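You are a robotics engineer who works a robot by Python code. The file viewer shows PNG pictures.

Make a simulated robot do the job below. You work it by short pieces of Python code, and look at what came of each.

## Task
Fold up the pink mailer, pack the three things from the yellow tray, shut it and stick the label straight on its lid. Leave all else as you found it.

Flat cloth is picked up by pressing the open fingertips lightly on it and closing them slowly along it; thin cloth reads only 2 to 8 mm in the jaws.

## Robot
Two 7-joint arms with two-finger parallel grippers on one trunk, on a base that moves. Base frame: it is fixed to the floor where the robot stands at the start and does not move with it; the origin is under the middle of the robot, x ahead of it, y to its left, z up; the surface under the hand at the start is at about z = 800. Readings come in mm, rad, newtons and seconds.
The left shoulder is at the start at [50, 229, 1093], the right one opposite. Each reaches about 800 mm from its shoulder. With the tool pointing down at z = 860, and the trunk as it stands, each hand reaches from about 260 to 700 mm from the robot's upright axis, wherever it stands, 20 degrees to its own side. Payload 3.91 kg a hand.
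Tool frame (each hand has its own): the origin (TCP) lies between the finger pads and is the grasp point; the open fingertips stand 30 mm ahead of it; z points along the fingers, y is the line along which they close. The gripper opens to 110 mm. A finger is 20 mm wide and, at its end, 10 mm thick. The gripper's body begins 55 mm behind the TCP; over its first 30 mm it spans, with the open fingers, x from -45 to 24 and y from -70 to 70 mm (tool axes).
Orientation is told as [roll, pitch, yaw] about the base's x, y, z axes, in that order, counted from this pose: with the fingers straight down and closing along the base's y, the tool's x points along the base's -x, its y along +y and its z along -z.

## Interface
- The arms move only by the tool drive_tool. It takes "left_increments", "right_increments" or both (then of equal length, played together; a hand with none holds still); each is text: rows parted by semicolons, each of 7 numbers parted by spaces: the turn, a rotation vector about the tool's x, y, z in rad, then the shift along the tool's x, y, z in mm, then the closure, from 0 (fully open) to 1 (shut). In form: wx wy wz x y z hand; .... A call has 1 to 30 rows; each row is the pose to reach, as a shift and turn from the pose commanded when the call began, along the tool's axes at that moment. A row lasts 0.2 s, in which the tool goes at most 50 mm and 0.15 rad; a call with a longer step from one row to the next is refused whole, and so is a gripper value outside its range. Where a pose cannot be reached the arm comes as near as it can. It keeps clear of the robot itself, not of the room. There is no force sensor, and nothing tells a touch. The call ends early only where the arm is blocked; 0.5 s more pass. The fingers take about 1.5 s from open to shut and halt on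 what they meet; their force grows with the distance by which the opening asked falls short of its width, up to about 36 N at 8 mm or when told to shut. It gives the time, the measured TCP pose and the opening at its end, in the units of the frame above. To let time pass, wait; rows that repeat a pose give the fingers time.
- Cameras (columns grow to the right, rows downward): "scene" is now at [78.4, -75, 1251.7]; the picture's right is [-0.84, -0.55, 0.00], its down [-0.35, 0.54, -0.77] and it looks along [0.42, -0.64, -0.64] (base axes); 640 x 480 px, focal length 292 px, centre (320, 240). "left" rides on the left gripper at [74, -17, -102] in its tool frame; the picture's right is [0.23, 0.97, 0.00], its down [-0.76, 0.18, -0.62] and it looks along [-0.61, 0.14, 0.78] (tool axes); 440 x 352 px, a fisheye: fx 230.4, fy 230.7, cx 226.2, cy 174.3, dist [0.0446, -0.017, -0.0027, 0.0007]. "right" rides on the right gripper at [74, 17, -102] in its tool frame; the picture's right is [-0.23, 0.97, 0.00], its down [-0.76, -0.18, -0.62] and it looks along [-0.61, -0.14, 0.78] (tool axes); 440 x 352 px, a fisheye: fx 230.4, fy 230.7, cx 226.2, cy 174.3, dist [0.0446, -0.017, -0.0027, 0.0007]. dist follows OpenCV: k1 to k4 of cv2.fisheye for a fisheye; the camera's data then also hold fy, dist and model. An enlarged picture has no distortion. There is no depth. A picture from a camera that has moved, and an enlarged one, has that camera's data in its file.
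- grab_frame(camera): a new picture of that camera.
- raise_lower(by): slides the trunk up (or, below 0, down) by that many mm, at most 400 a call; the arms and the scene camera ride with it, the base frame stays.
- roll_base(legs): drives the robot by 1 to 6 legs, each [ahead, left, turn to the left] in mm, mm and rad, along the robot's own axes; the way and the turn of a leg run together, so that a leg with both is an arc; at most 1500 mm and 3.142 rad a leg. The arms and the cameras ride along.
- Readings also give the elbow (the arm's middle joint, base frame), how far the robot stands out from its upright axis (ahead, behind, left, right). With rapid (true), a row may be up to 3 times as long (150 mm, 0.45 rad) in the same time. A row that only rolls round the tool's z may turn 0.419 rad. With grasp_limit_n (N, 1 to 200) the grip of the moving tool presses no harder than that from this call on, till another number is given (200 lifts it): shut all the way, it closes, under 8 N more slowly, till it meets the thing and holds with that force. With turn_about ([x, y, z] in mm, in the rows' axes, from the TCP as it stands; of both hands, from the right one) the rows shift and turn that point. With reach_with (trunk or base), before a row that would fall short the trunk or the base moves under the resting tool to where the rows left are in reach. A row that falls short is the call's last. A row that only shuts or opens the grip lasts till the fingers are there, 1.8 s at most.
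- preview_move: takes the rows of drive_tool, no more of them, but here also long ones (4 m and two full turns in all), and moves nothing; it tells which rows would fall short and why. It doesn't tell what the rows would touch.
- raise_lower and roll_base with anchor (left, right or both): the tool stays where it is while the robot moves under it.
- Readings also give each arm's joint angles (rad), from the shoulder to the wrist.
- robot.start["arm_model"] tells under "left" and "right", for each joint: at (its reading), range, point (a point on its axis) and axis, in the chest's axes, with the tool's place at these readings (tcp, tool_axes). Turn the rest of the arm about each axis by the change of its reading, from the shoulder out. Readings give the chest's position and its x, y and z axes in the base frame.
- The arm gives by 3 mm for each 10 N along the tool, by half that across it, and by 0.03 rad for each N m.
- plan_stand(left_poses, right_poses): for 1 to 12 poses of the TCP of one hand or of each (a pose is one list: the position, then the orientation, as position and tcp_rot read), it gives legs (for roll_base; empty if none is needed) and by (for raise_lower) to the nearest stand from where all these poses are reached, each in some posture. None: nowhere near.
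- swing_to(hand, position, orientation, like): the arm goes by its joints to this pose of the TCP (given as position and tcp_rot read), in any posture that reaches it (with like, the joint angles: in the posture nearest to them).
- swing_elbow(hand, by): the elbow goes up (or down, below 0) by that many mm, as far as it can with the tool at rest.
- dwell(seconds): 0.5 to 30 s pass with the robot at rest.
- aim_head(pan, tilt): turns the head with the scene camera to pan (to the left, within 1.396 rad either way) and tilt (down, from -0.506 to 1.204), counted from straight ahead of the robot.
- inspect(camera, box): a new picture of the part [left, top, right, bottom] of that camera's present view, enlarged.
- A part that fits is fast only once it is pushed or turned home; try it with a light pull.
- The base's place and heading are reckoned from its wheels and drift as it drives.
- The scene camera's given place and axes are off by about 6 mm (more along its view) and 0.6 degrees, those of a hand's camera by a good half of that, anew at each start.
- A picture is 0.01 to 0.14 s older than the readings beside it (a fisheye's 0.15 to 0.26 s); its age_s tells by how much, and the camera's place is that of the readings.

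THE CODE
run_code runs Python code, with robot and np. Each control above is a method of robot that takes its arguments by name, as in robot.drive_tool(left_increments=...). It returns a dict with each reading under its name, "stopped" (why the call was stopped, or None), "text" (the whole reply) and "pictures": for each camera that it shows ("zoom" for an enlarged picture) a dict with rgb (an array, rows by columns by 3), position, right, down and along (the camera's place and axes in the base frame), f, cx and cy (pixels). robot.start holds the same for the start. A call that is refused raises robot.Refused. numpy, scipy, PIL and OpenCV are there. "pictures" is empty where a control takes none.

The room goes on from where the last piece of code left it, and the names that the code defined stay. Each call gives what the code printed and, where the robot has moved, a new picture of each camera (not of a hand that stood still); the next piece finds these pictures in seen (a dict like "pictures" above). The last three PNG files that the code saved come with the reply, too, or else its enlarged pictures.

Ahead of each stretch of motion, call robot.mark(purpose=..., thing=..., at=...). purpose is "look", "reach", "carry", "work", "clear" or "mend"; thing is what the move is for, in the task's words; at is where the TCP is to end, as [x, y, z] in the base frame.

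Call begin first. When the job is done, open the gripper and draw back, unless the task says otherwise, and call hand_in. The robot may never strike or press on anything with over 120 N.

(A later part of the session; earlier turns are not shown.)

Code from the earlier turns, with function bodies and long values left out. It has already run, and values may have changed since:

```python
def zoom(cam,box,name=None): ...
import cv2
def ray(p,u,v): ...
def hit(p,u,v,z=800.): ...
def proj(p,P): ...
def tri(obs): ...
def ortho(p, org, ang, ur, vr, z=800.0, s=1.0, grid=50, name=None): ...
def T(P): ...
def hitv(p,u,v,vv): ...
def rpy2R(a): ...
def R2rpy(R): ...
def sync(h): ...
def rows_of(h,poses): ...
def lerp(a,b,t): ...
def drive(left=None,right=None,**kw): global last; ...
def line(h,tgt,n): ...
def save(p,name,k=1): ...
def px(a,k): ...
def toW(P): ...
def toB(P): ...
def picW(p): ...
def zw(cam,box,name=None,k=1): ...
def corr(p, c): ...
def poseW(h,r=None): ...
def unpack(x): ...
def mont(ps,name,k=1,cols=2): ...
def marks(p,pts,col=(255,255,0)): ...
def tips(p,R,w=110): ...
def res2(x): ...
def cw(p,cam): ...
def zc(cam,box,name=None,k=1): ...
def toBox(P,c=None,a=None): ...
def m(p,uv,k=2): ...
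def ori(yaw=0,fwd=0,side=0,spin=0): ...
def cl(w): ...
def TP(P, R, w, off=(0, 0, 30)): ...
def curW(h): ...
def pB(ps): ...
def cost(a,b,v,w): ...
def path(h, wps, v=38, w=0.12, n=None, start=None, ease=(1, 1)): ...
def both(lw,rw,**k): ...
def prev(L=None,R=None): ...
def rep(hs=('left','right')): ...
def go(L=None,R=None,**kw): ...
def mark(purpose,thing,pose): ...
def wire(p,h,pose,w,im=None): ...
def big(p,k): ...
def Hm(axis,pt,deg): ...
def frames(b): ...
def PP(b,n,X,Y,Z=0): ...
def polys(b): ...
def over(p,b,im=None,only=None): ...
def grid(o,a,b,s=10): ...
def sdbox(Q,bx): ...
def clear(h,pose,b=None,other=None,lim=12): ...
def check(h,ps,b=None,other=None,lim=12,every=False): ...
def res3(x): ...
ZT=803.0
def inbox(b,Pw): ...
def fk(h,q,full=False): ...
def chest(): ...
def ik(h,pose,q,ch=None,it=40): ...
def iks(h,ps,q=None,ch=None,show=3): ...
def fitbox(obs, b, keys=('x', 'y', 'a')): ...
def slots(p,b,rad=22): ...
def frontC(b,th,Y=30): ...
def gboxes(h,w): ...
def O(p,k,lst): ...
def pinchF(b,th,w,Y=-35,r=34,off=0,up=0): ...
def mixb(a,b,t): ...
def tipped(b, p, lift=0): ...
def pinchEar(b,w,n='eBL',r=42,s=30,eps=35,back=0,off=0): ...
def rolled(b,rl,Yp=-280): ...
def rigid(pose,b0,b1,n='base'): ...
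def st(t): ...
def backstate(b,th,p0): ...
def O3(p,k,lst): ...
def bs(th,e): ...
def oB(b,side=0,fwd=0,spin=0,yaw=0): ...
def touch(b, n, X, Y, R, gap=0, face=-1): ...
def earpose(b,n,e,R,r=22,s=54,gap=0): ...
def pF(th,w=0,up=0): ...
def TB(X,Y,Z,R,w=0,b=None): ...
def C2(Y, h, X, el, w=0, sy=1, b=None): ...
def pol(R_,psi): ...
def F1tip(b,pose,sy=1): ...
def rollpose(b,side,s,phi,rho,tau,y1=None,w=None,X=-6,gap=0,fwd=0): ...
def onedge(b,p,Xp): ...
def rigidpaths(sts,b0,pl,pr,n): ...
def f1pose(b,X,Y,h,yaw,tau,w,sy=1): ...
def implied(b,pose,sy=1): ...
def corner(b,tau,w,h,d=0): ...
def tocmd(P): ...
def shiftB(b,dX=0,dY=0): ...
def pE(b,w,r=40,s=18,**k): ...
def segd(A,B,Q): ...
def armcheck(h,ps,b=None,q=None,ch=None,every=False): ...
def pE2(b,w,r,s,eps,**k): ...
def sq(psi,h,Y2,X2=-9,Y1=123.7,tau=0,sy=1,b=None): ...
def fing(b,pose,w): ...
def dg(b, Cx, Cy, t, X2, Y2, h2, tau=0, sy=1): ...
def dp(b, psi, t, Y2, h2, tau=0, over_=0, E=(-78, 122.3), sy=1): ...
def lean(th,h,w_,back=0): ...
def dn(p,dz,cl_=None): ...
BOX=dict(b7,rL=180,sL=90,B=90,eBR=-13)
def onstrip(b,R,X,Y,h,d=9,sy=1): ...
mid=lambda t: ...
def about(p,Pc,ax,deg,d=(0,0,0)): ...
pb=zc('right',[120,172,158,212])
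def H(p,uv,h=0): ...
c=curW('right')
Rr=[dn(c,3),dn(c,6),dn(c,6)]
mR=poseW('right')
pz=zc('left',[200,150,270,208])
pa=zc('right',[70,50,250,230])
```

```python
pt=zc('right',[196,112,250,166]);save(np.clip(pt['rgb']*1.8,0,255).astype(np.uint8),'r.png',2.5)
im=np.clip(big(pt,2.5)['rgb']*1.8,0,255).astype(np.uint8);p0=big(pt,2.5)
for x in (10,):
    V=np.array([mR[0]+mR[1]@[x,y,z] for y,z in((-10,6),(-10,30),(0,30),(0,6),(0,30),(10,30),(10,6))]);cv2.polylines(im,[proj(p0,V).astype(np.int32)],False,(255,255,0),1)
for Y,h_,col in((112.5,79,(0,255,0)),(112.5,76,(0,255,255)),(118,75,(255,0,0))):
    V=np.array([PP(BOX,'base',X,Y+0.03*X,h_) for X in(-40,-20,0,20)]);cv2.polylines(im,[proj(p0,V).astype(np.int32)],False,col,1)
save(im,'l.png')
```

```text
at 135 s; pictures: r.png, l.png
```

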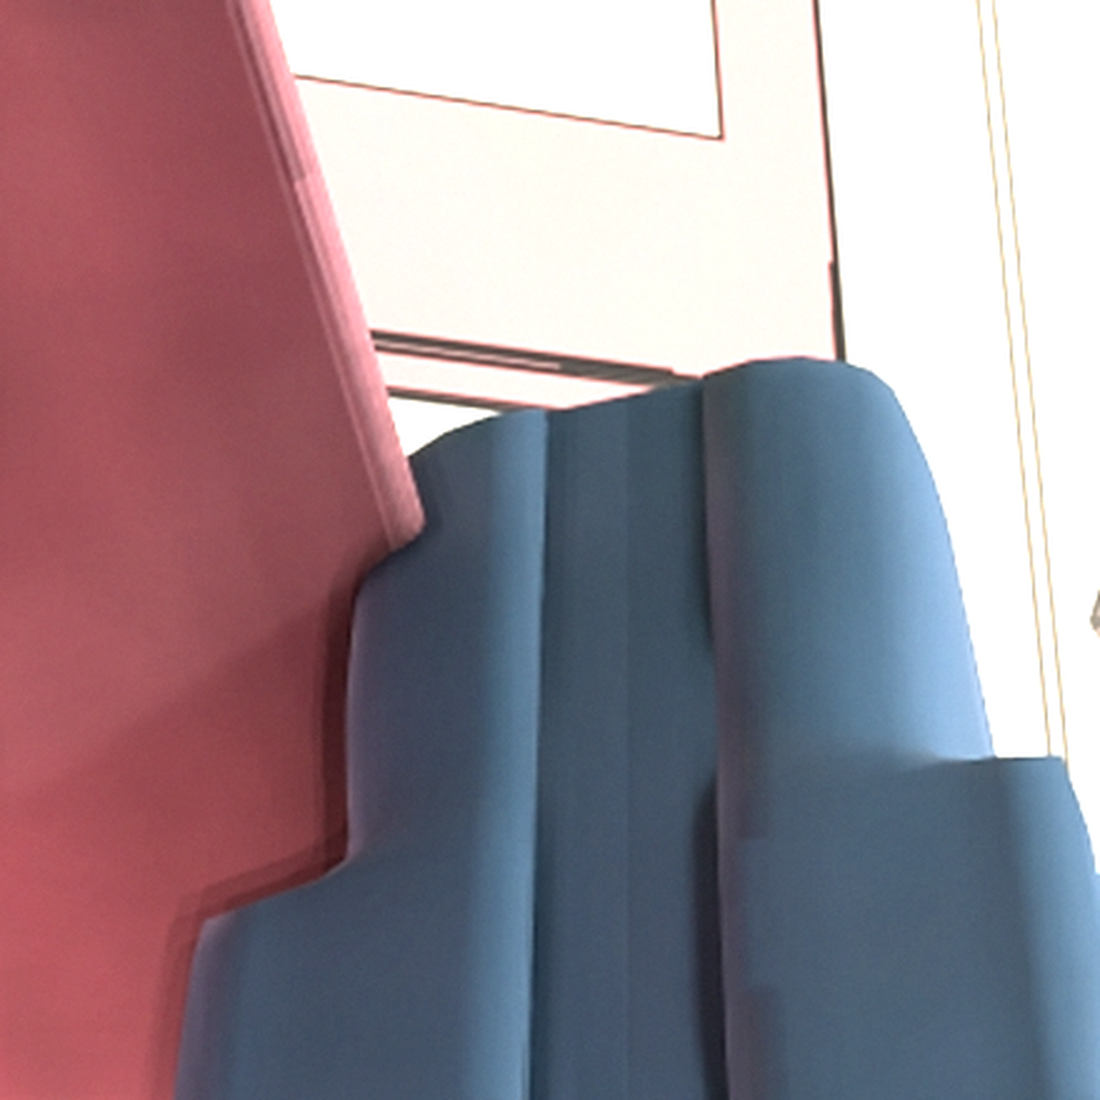

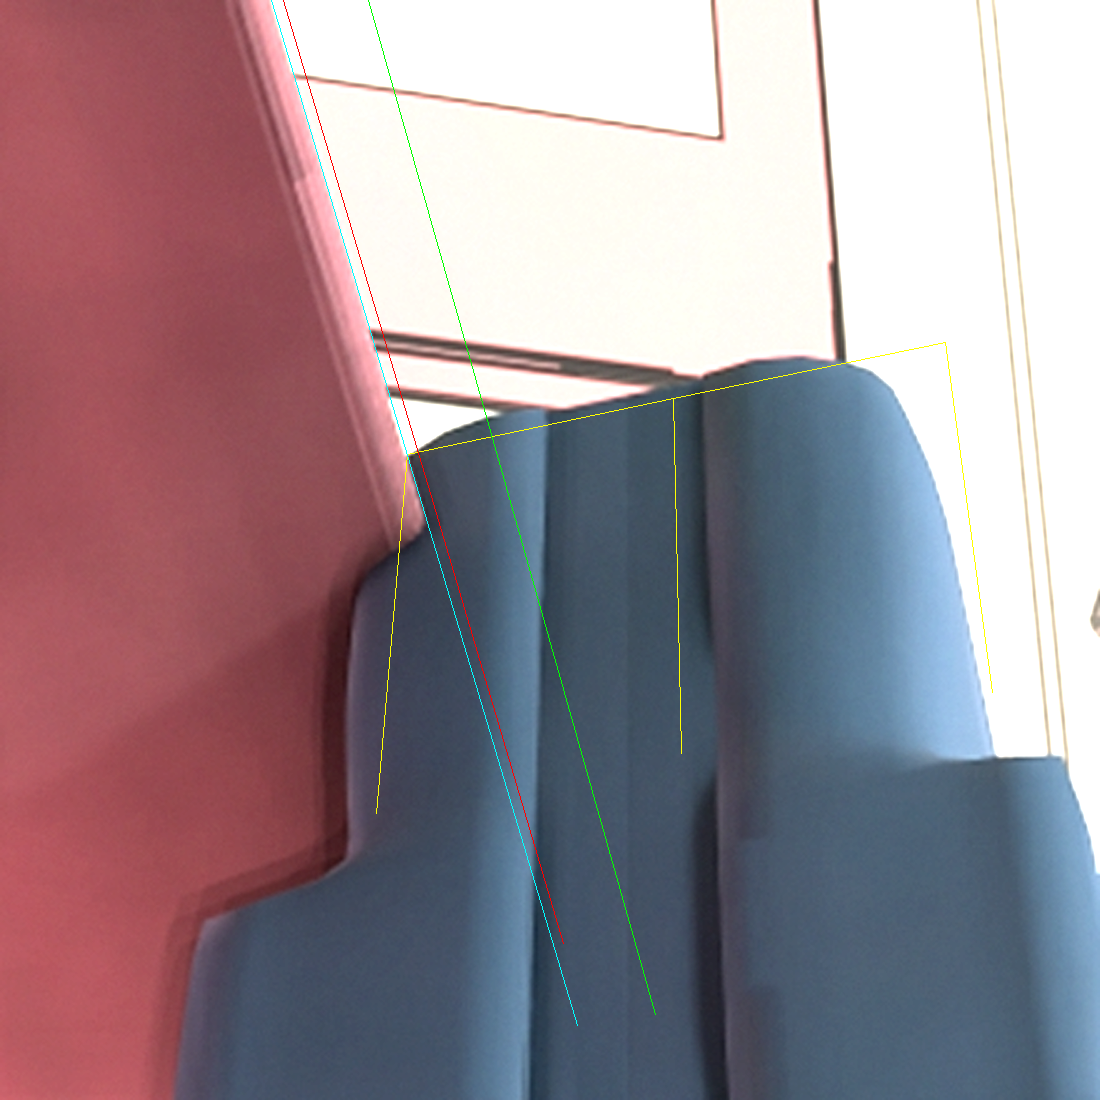

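```python
c=curW('right');Yb=frames(BOX)['base'][:3,1]
def sh(p,dY=0,dz=0): return (p[0]+Yb*dY+[0,0,dz],p[1],p[2])
Rr=[sh(c,0,10),sh(c,-2.5,14.5),sh(c,-5,14),sh(c,-5,9),sh(c,-5,4),sh(c,-5,3)]
r=go(None,Rr);rep(['left'])
mR=poseW('right');print('finger underside',[inbox(BOX,mR[0]+mR[1]@[0,-10,z]).round(1) for z in(30,21,12)])
pz=zc('left',[200,150,270,208]);save(np.clip(pz['rgb']*1.6,0,255).astype(np.uint8),'s.png',2)
pa=zc('right',[70,50,250,230]);save(np.clip(pa['rgb']*1.7,0,255).astype(np.uint8),'l.png',2)
pt=zc('right',[196,112,250,166]);save(np.clip(pt['rgb']*1.8,0,255).astype(np.uint8),'r.png',2)
```

```text
right tcp [576.7 137.8 890.2] tip [591.5 163.8 887.8] err [-0.1 -1.4  9.6] rot err [ 0.02  -0.015 -0.002] w 0.1 q [1.215, 0.206, -1.67, 1.25, 1.55, 0.19, 1.312] elbow [ 336. -275.  989.]
clock 136.7 chest [  -1.2   -3.6 1098.1]
left tcp [511.3 198.  861.6] tip [517.9 199.6 832.4] err [-0.  -0.3  2.4] rot err [-0.008 -0.003 -0.005] w 19.3 q [1.3, 0.74, -1.375, 1.724, 1.166, -1.529, 1.236] elbow [ 277.  424. 1036.]
clock 136.7 chest [  -1.2   -3.6 1098.1]
finger underside [array([ 10.7, 117. ,  74.8]), array([ 10.7, 108. ,  75.6]), array([10.6, 99. , 76.3])]
at 137 s; pictures: scene, right, s.png, l.png, r.png
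```

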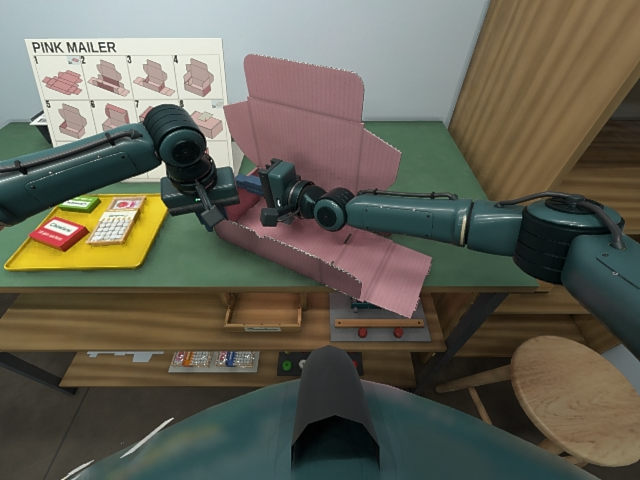

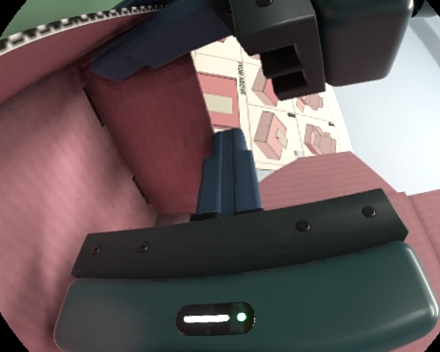

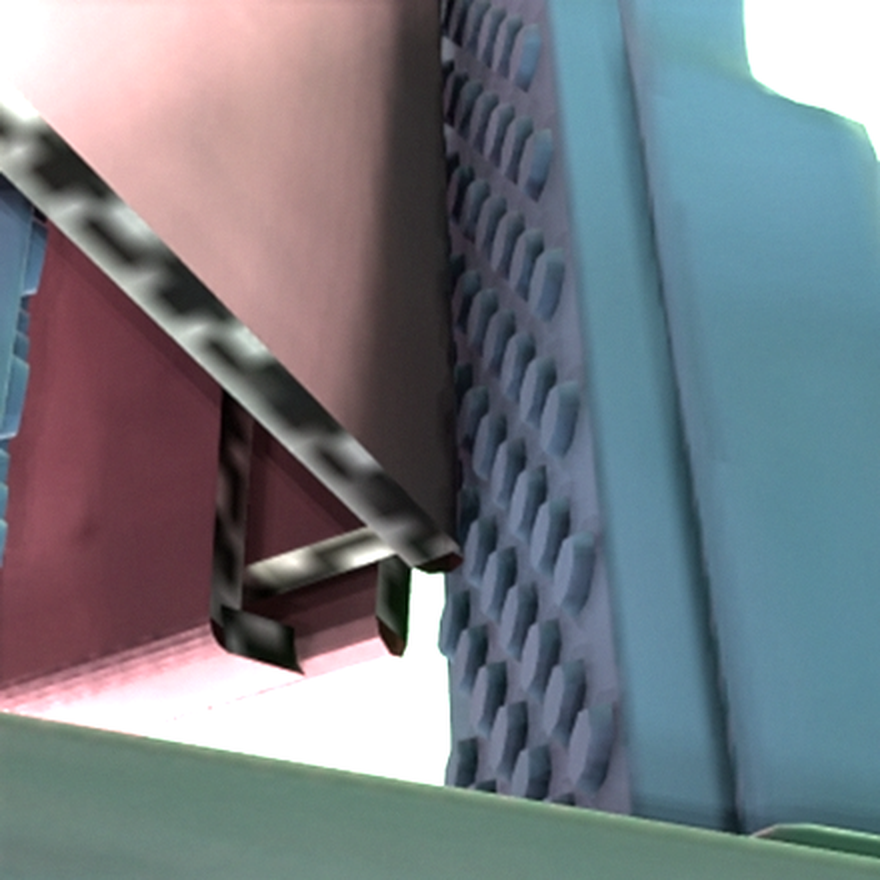

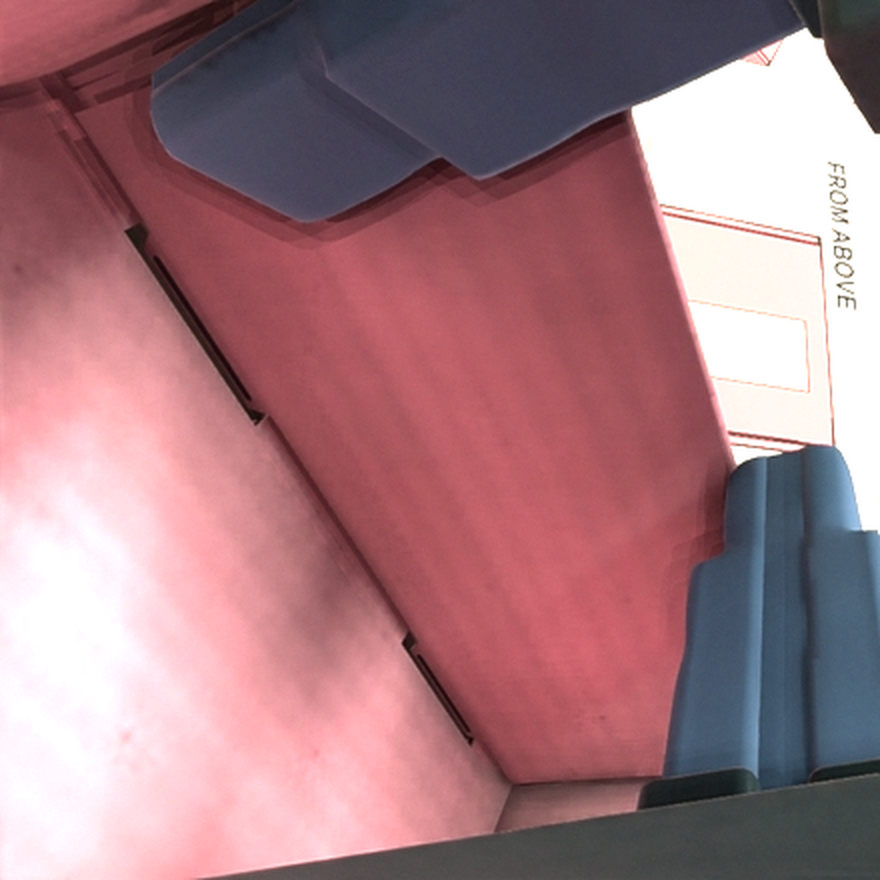

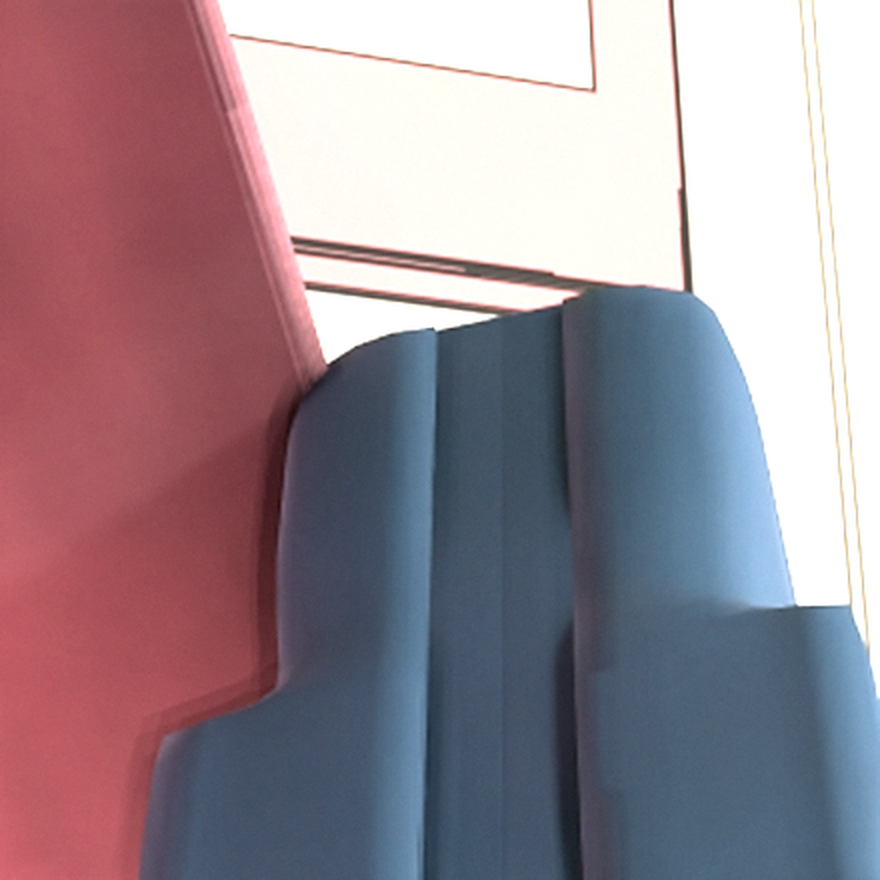

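```python
c=curW('right')
Rr=[sh(c,-1.3,0),sh(c,-2.5,-1),sh(c,-2.5,-1.5)]
r=go(None,Rr);rep(['left'])
mR=poseW('right');print('finger underside',[inbox(BOX,mR[0]+mR[1]@[0,-10,z]).round(1) for z in(30,21,12)])
pz=zc('left',[200,150,270,208]);save(np.clip(pz['rgb']*1.6,0,255).astype(np.uint8),'s.png',2)
pa=zc('right',[76,80,116,130]);save(np.clip(pa['rgb']*1.8,0,255).astype(np.uint8),'l.png',2)
pt=zc('right',[196,112,250,166]);save(np.clip(pt['rgb']*1.8,0,255).astype(np.uint8),'r.png',2)
```

```text
right tcp [576.4 137.3 889.7] tip [591.3 163.3 887.4] err [ 0.8  0.3 10.6] rot err [ 0.023 -0.016 -0.005] w 0.1 q [1.21, 0.208, -1.669, 1.253, 1.546, 0.197, 1.312] elbow [ 336. -276.  987.]
clock 137.6 chest [  -1.6   -2.9 1097.2]
left tcp [511.3 198.  861.6] tip [517.9 199.6 832.4] err [-0.  -0.3  2.4] rot err [-0.009 -0.002 -0.003] w 19.2 q [1.3, 0.74, -1.375, 1.723, 1.168, -1.531, 1.237] elbow [ 282.  419. 1035.]
clock 137.6 chest [  -1.6   -2.9 1097.2]
finger underside [array([ 10.7, 116.5,  74.4]), array([ 10.7, 107.5,  75.1]), array([10.6, 98.6, 75.8])]
at 138 s; pictures: scene, s.png, l.png, r.png
```

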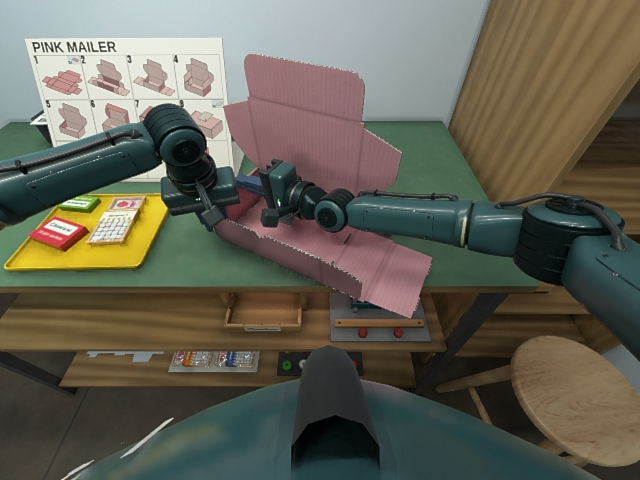

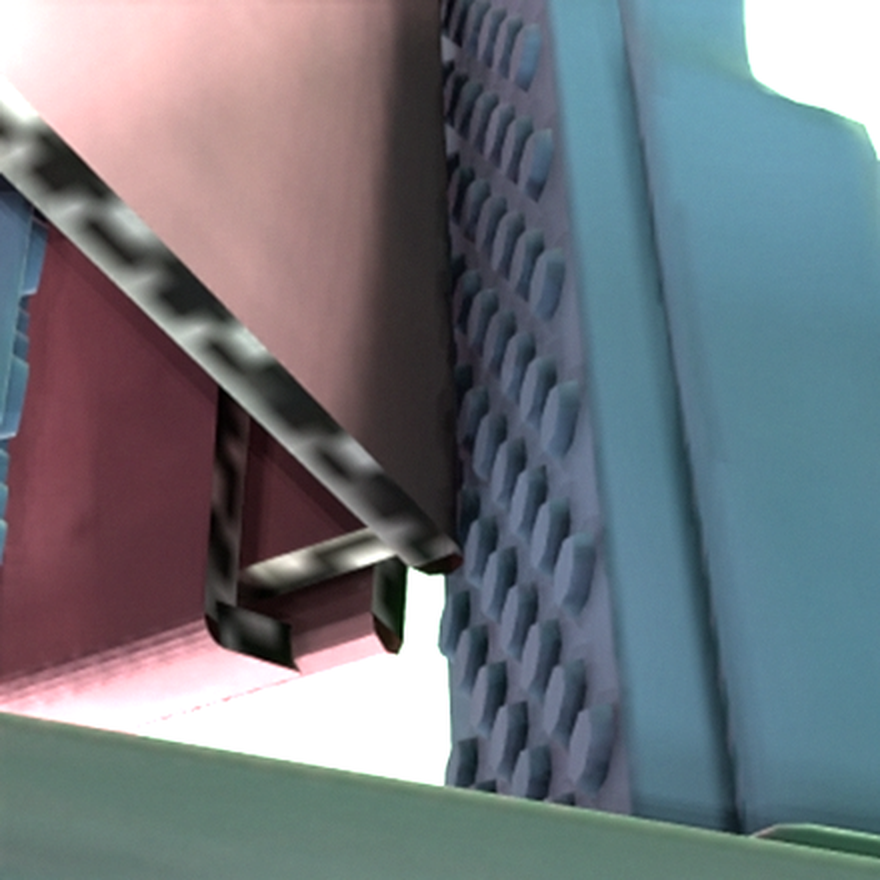

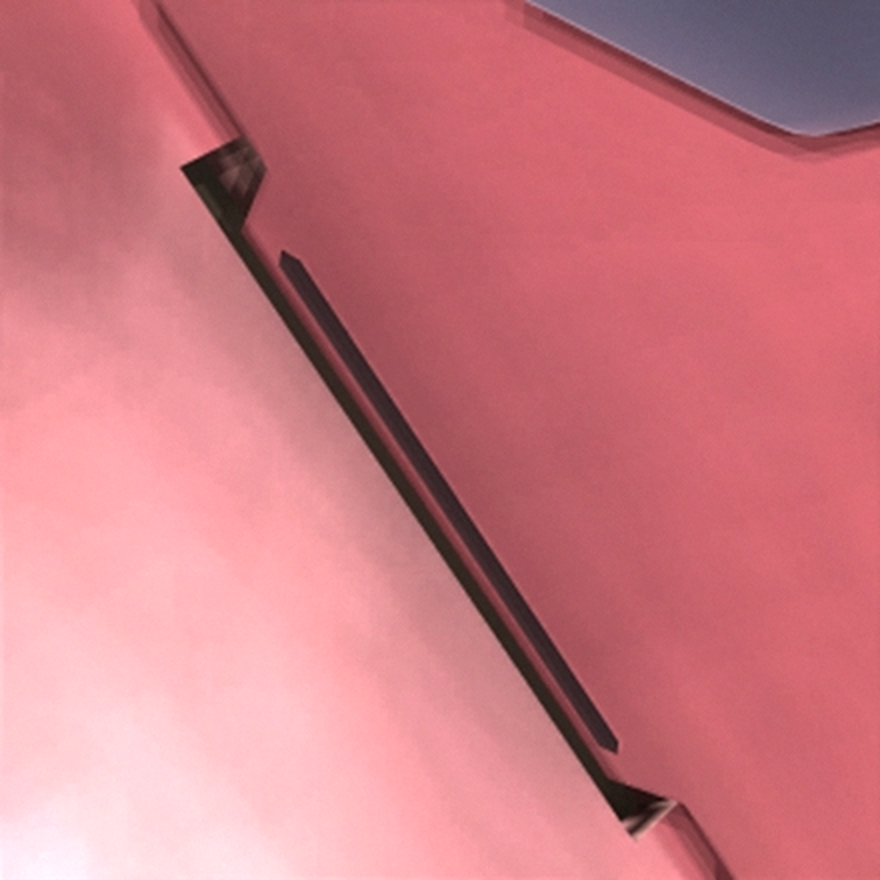

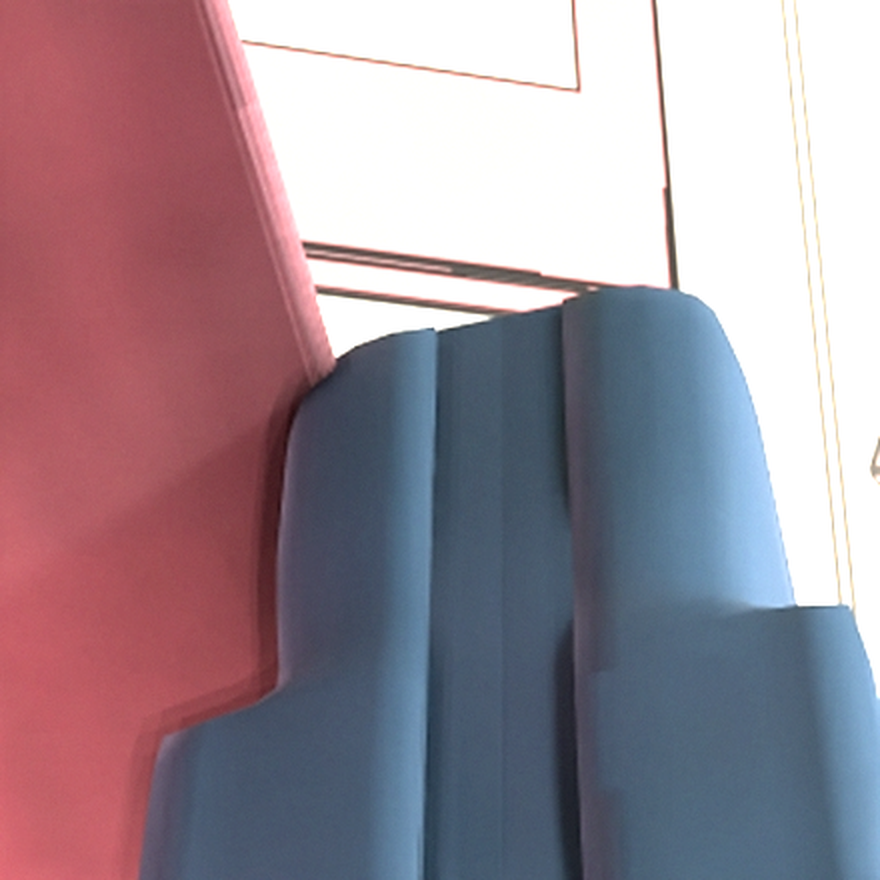

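```python
pb=zc('right',[120,170,158,210]);save(np.clip(pb['rgb']*1.8,0,255).astype(np.uint8),'r.png',2.5)
def tabm(p,k,sl,feats,b=None):
    b=b or BOX;Hh=lambda u,h=0:inbox(b,hit(p,*px(u,k),ZT+h))
    S=np.array([Hh(u) for u in sl]);d=(S[1]-S[0])/np.linalg.norm(S[1]-S[0]);n=np.array([-d[1],d[0],0]);c0=S[:2].mean(0);print('slot len',np.linalg.norm(S[1]-S[0]).round(2),c0.round(1))
    for nm,uv in feats.items():
        A=np.array([[np.mean([(Hh(u,h_)-c0)@v for u in uv]) for v in(d,n)] for h_ in(0,1)]);h0=A[0,0]/(A[0,0]-A[1,0])
        print(' ',nm,'h by symmetry',h0.round(2),'dY',(A[0,1]+h0*(A[1,1]-A[0,1])).round(2),'| h if dY=0.85:',((0.85-abs(A[0,1]))/(-abs(A[1,1]-A[0,1]))).round(2))
tabm(pa,2,[(180,167),(635,841)],{'bottom':[(242,231),(608,778)],'ridge':[(283,251),(618,753)],'edge':[(268,170),(680,801)]})
```

```text
slot len 31.01 [-40.  106.4   0. ]
  bottom h by symmetry 0.04 dY 0.84 | h if dY=0.85: 0.04
  ridge h by symmetry 1.36 dY 0.75 | h if dY=0.85: 1.27
  edge h by symmetry 2.58 dY 1.14 | h if dY=0.85: 2.82
at 138 s; pictures: r.png
```

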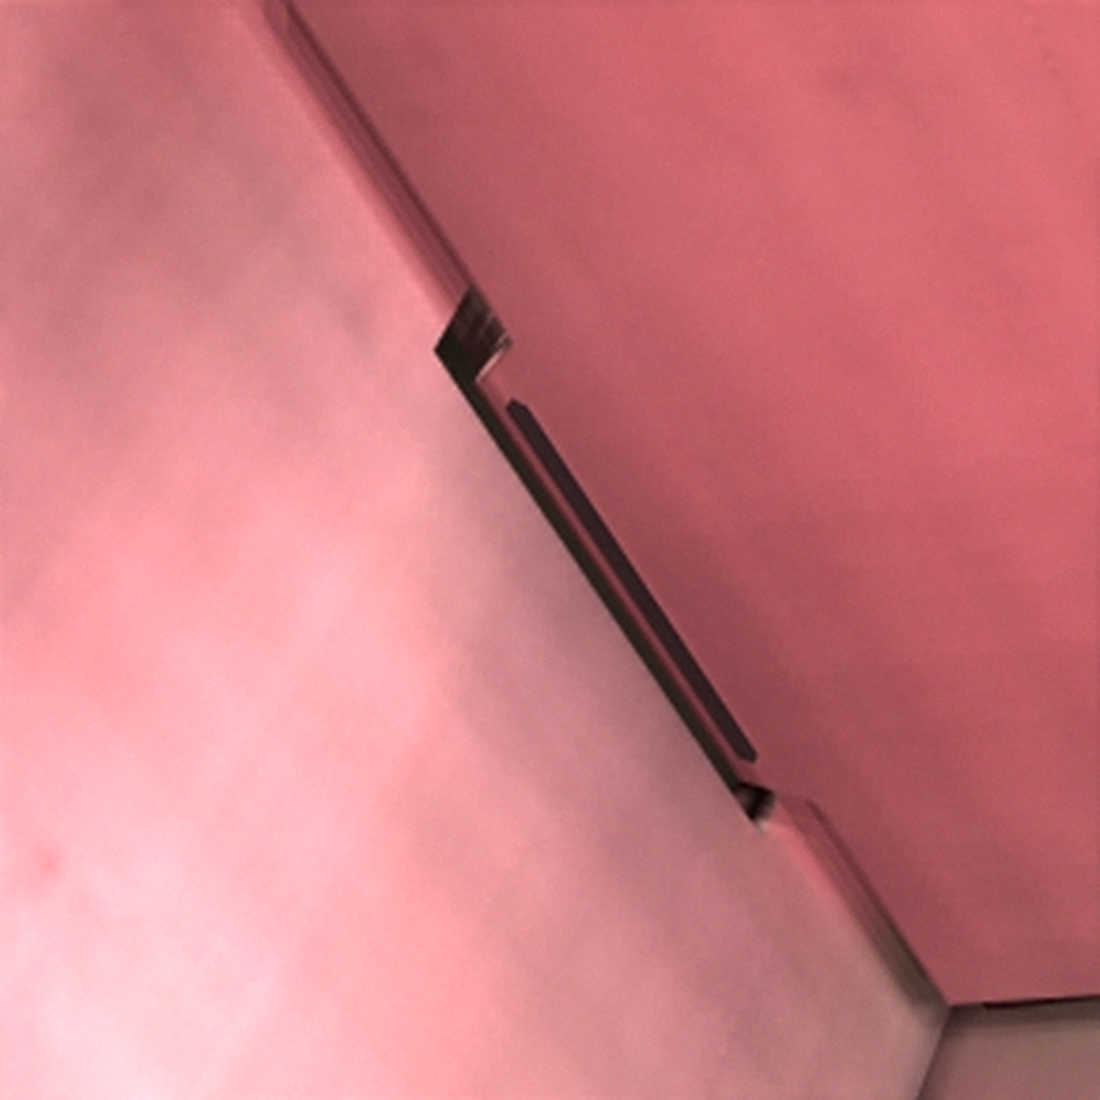

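```python
c=curW('right')
Rr=[sh(c,0,-2),sh(c,0,-4),sh(c,0,-6),sh(c,0,-6)]
r=go(None,Rr);rep(['left'])
mR=poseW('right');print('finger underside',[inbox(BOX,mR[0]+mR[1]@[0,-10,z]).round(1) for z in(30,21,12)])
pz=zc('left',[200,150,270,208]);save(np.clip(pz['rgb']*1.6,0,255).astype(np.uint8),'s.png',2)
pa=zc('right',[74,80,114,130]);save(np.clip(pa['rgb']*1.8,0,255).astype(np.uint8),'l.png',2)
pt=zc('right',[196,112,250,166]);save(np.clip(pt['rgb']*1.8,0,255).astype(np.uint8),'r.png',2)
```

```text
right tcp [575.4 135.4 874. ] tip [590.2 161.3 871. ] err [-0.2 -1.6  0.9] rot err [ 0.006 -0.001 -0.004] w 0.1 q [1.206, 0.204, -1.696, 1.236, 1.513, 0.202, 1.354] elbow [ 335. -273.  985.]
clock 139.0 chest [  -0.8   -1.5 1098. ]
left tcp [512.  197.6 860.7] tip [518.5 199.4 831.5] err [ 0.7 -0.6  1.5] rot err [-0.002  0.     0.006] w 19.2 q [1.302, 0.738, -1.375, 1.721, 1.166, -1.536, 1.243] elbow [ 282.  419. 1035.]
clock 139.0 chest [  -0.8   -1.5 1098. ]
finger underside [array([ 10.7, 114. ,  58.1]), array([ 10.7, 105.1,  59. ]), array([10.7, 96.1, 59.9])]
at 139 s; pictures: scene, right, s.png, l.png, r.png
```

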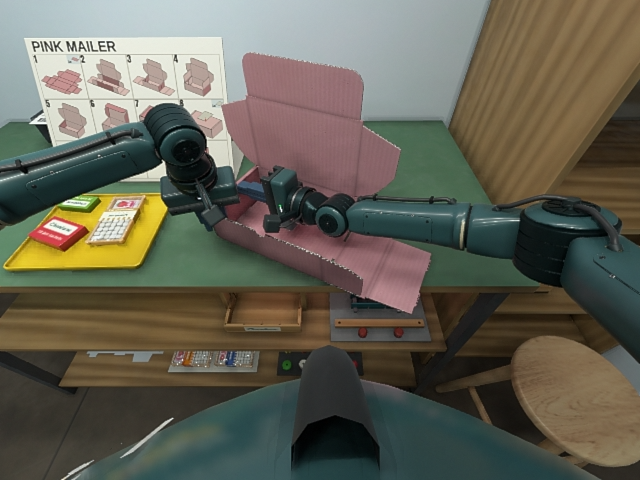

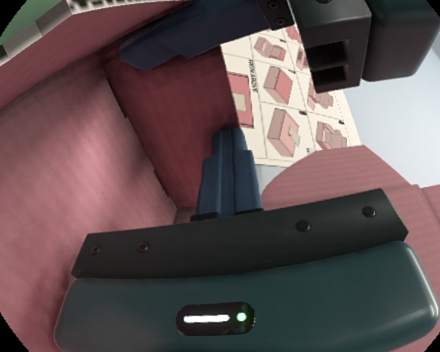

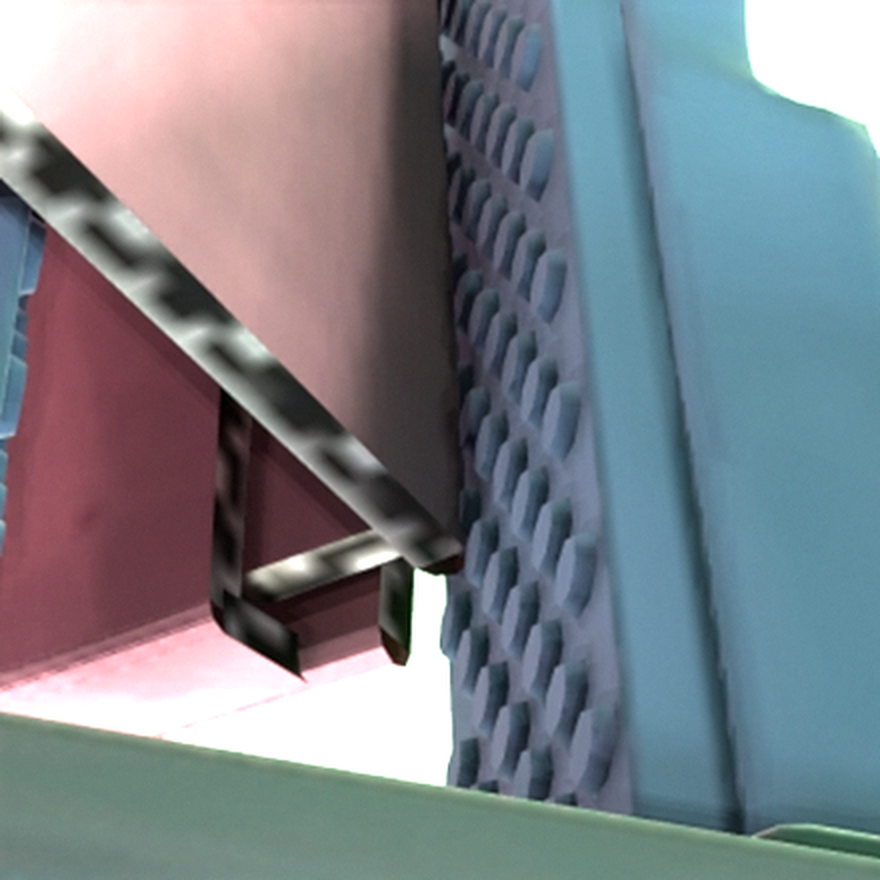

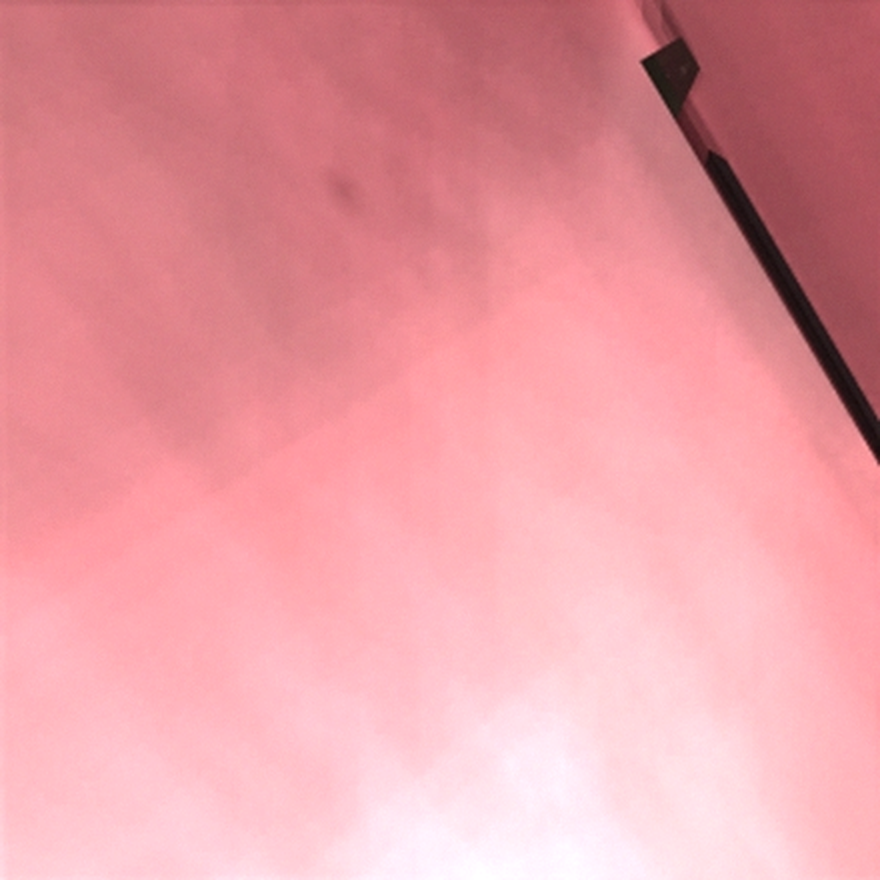

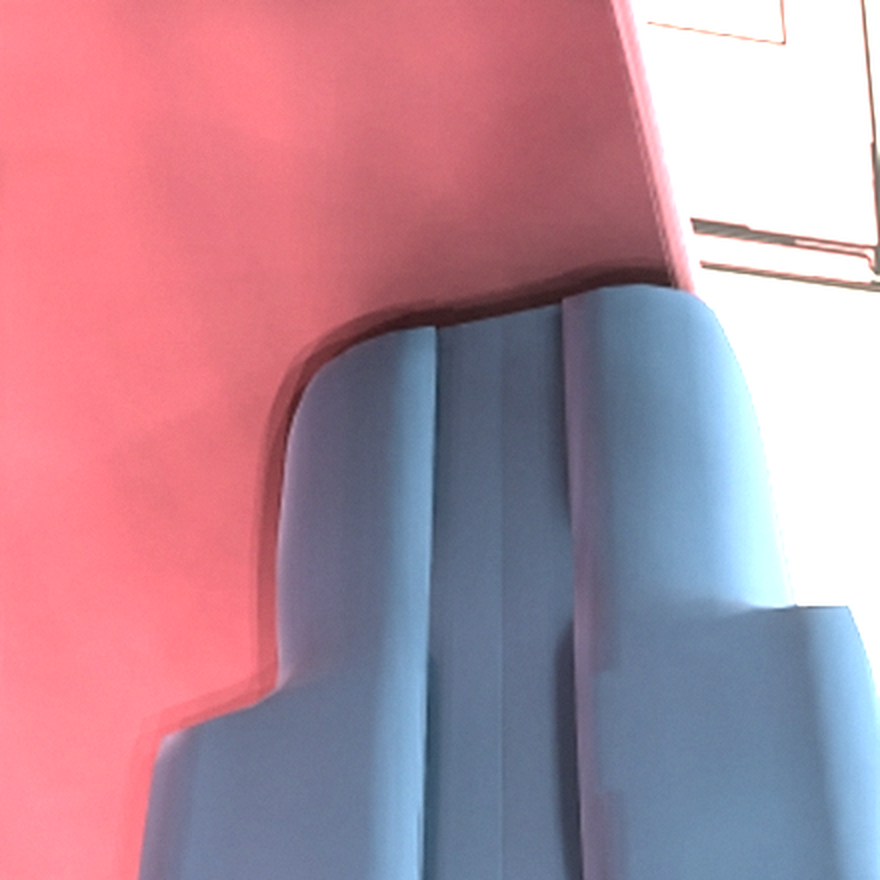

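```python
pa=zc('right',[96,78,136,126]);save(np.clip(pa['rgb']*1.8,0,255).astype(np.uint8),'l.png',2)
pb=zc('right',[142,160,182,200]);save(np.clip(pb['rgb']*1.8,0,255).astype(np.uint8),'r.png',2)
ps2=zc('scene',[190,140,450,335]);save(ps2,'s.png',1.8)
```

```text
at 139 s; pictures: l.png, r.png, s.png
```

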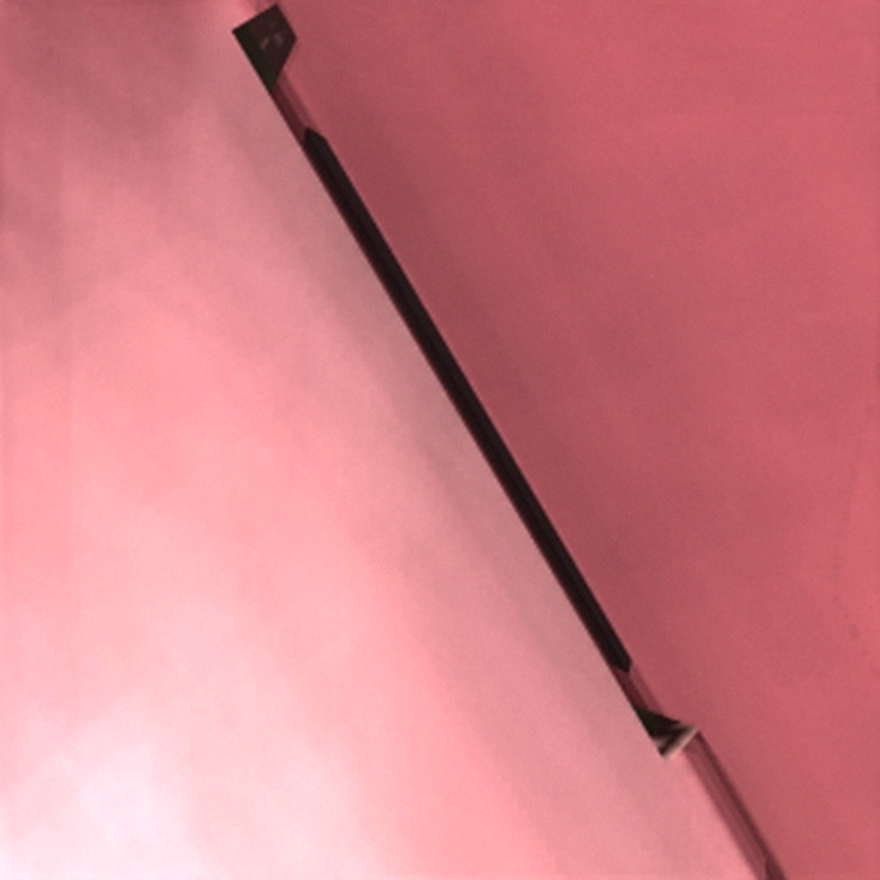

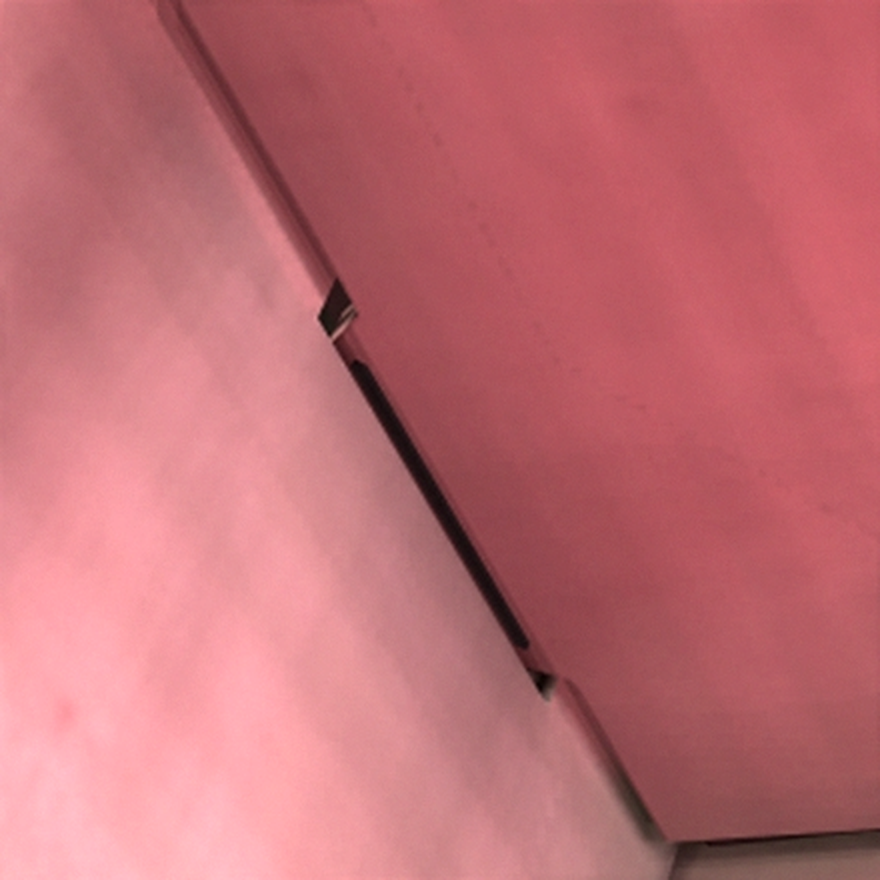

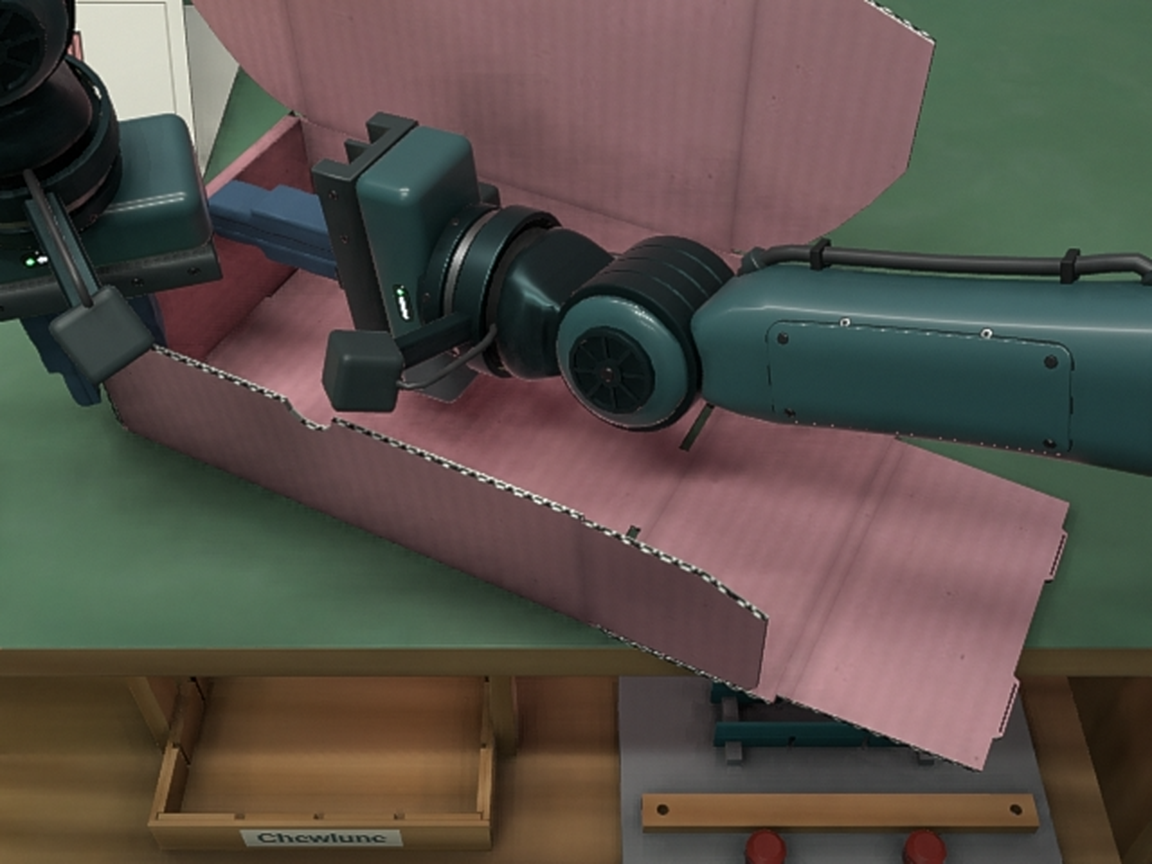

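```python
obs=slots(ps2,dict(BOX,a=-27,x=528))[-1:]+O(ps2,1.8,[((1069,503),'rR',71.3,-277),((979,770),'rR',-71.3,-277),((767,618),'eFR',-133.5,-191.2),((123,428),'base',-79,121.5),((934,41),'wR',270.6,-176.3),((297,115),'B',151.5,119)])
b8=fitbox(obs,BOX,keys=('x','y','a','F','B'))
BOX=dict(b8,eBR=-13,eFR=0,rL=180)
mL=poseW('left')+(cl(19),);c=curW('right')
Rs=oB(BOX,side=55)
wp=[(c[0]-c[1][:,2]*28+[0,0,14],c[1],1),TB(0,-40,85,oB(BOX,side=68)),TB(10,-165,92,oB(BOX,side=52)),TB(62,-222,72,oB(BOX,side=46)),TB(118,-208,50,oB(BOX,side=50))+(28,),earpose(BOX,'eBR',-15,oB(BOX,side=54),r=30,gap=14)+(20,)]
R1=path('right',wp,v=40)
check('right',R1,BOX,mL,every=True);iks('right',R1,show=4);armcheck('right',R1,BOX);prev(None,R1)
```

```text
{'x': 533.2, 'y': 66.8, 'a': -27.3, 'F': 84.3, 'B': 90.2} resid [ 0.5 -0.1  0.8  0.4  0.5  0.2 -1.7 -1.9  1.1  0.3 -1.1 -0.5]
0 [582. 149. 882.] {}
1 [564. 118. 888.] {}
2 [544.  84. 888.] {}
3 [524.  49. 888.] {}
4 [506.  14. 889.] {}
5 [486. -22. 892.] {}
6 [471. -59. 895.] {}
7 [467. -97. 894.] {}
8 [ 477. -141.  883.] {}
9 [ 492. -162.  872.] {}
10 [ 520. -170.  863.] {}
11 [ 543. -172.  853.] {'wrist/shelf': 6.6}
12 [ 554. -165.  844.] {'wrist/shelf': 0.9}
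13 [ 562. -146.  836.] {}
14 [ 563. -133.  832.] {}
right 15 rows; nearest: {'wrist/shelf': (0.9, 12)}
0 [ 1.17  0.27 -1.61  1.34  1.66  0.13  1.14] 0.0 0.0 elb [ 329. -294.  979.] wr [475. -41. 905.]
4 [ 1.74  0.63 -2.19  1.89  2.42  0.15  0.75] 0.0 0.0 elb [ 307. -401. 1132.] wr [ 414. -164.  980.]
8 [ 1.92  1.04 -2.23  2.    1.99 -0.38  1.06] 0.0 0.0 elb [ 213. -490. 1145.] wr [ 402. -286. 1030.]
12 [ 1.57  0.96 -1.94  1.62  2.35 -0.48  0.55] 0.0 0.0 elb [ 242. -474. 1090.] wr [ 475. -318.  981.]
14 [ 1.5   0.89 -1.91  1.59  2.37 -0.4   0.53] 0.0 0.0 elb [ 259. -458. 1077.] wr [ 481. -291.  962.]
right min margin (np.float64(0.06), 'j3', 7) worst err 0.0
right arm nearest {'table': (49, 0), 'box': (24, 1), 'shelf': (11, 12)}
preview 15 rows: every row is in reach
at 139 s; pictures: scene
```

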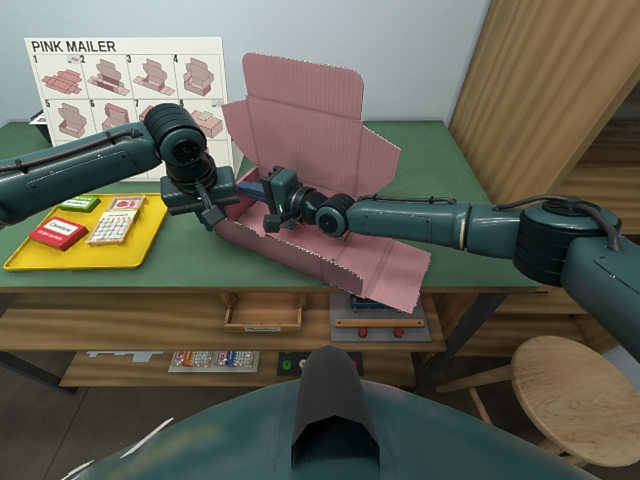

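```python
wp=[(c[0]-c[1][:,2]*28+[0,0,14],c[1],1),TB(0,-30,88,oB(BOX,side=62)),TB(12,-150,92,oB(BOX,side=42)),TB(66,-208,76,oB(BOX,side=36,fwd=4)),TB(118,-196,52,oB(BOX,side=41,fwd=6))+(28,),earpose(BOX,'eBR',-15,oB(BOX,side=48,fwd=6),r=32,gap=13)+(20,)]
R1=path('right',wp,v=40)
check('right',R1,BOX,mL,lim=15);q=iks('right',R1,show=4);armcheck('right',R1,BOX);prev(None,R1)
es=[(-5,48,6),(20,47,4),(45,44,2),(70,40,0),(95,36,0),(115,33,0),(128,31,0)]
Re=[earpose(BOX,'eBR',e,oB(BOX,side=s,fwd=f),r=28) for e,s,f in es]
for (e,s,f),l in zip(es,Re): print(e,inbox(BOX,l[0]+30*l[1][:,2]).round(0),clear('right',l,dict(BOX,eBR=e),mL))
iks('right',Re,q=q,show=0)
```

```text
right 15 rows; nearest: {'tip+/eBR': (10.1, 11), 'tip-/eBR': (12.6, 11), 'fin+/eBR': (9.8, 14), 'fin-/eBR': (10.1, 14), 'rail/wR': (12.4, 14)}
0 [ 1.17  0.27 -1.62  1.33  1.65  0.14  1.15] 0.0 0.0 elb [ 330. -293.  979.] wr [475. -41. 904.]
4 [ 1.85  0.49 -2.27  1.83  2.54  0.14  0.8 ] 0.0 0.0 elb [ 324. -361. 1163.] wr [ 429. -135.  997.]
8 [ 2.    0.87 -2.23  2.    1.76 -0.48  1.44] 0.0 0.0 elb [ 248. -457. 1175.] wr [ 412. -232. 1060.]
12 [ 1.75  0.89 -2.1   1.7   1.98 -0.46  0.95] 0.0 0.0 elb [ 256. -461. 1125.] wr [ 470. -284. 1010.]
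14 [ 1.63  0.86 -2.03  1.66  2.03 -0.35  0.86] 0.0 0.0 elb [ 266. -453. 1102.] wr [ 473. -271.  981.]
right min margin (np.float64(0.03), 'j3', 7) worst err 0.0
right arm nearest {'table': (48, 0), 'box': (24, 1), 'shelf': (37, 12)}
preview 15 rows: every row is in reach
-5 [  94. -172.   27.] {'tip+/eBR': -0.3, 'fin+/eBR': -3.1, 'tip-/eBR': -0.3, 'fin-/eBR': -0.2}
20 [  71. -174.   27.] {'tip+/eBR': 1.6, 'fin+/eBR': 4.3, 'tip-/eBR': 3.9, 'fin-/eBR': 8.3}
45 [  48. -166.   27.] {'tip+/eBR': 1.3, 'fin+/eBR': 8.7, 'tip-/eBR': 5.7}
70 [  30. -147.   27.] {'tip+/eBR': 1.4, 'fin+/eBR': 10.6, 'tip-/eBR': 7.0}
95 [  22. -123.   27.] {'tip+/eBR': 0.6, 'fin+/eBR': 9.7, 'tip-/eBR': 7.8, 'block/wR': 8.2}
115 [  23. -107.   27.] {'tip+/eBR': 1.1, 'fin+/eBR': 7.9, 'tip-/eBR': 7.9, 'wrist/wR': 11.8, 'block/wR': 7.5}
128 [ 26. -96.  27.] {'tip+/eBR': 0.7, 'fin+/eBR': 6.4, 'tip-/eBR': 7.1, 'wrist/wR': 8.1, 'block/wR': 4.3}
right min margin (np.float64(0.34), 'j3', 3) worst err 0.0
at 139 s; pictures: scene
```

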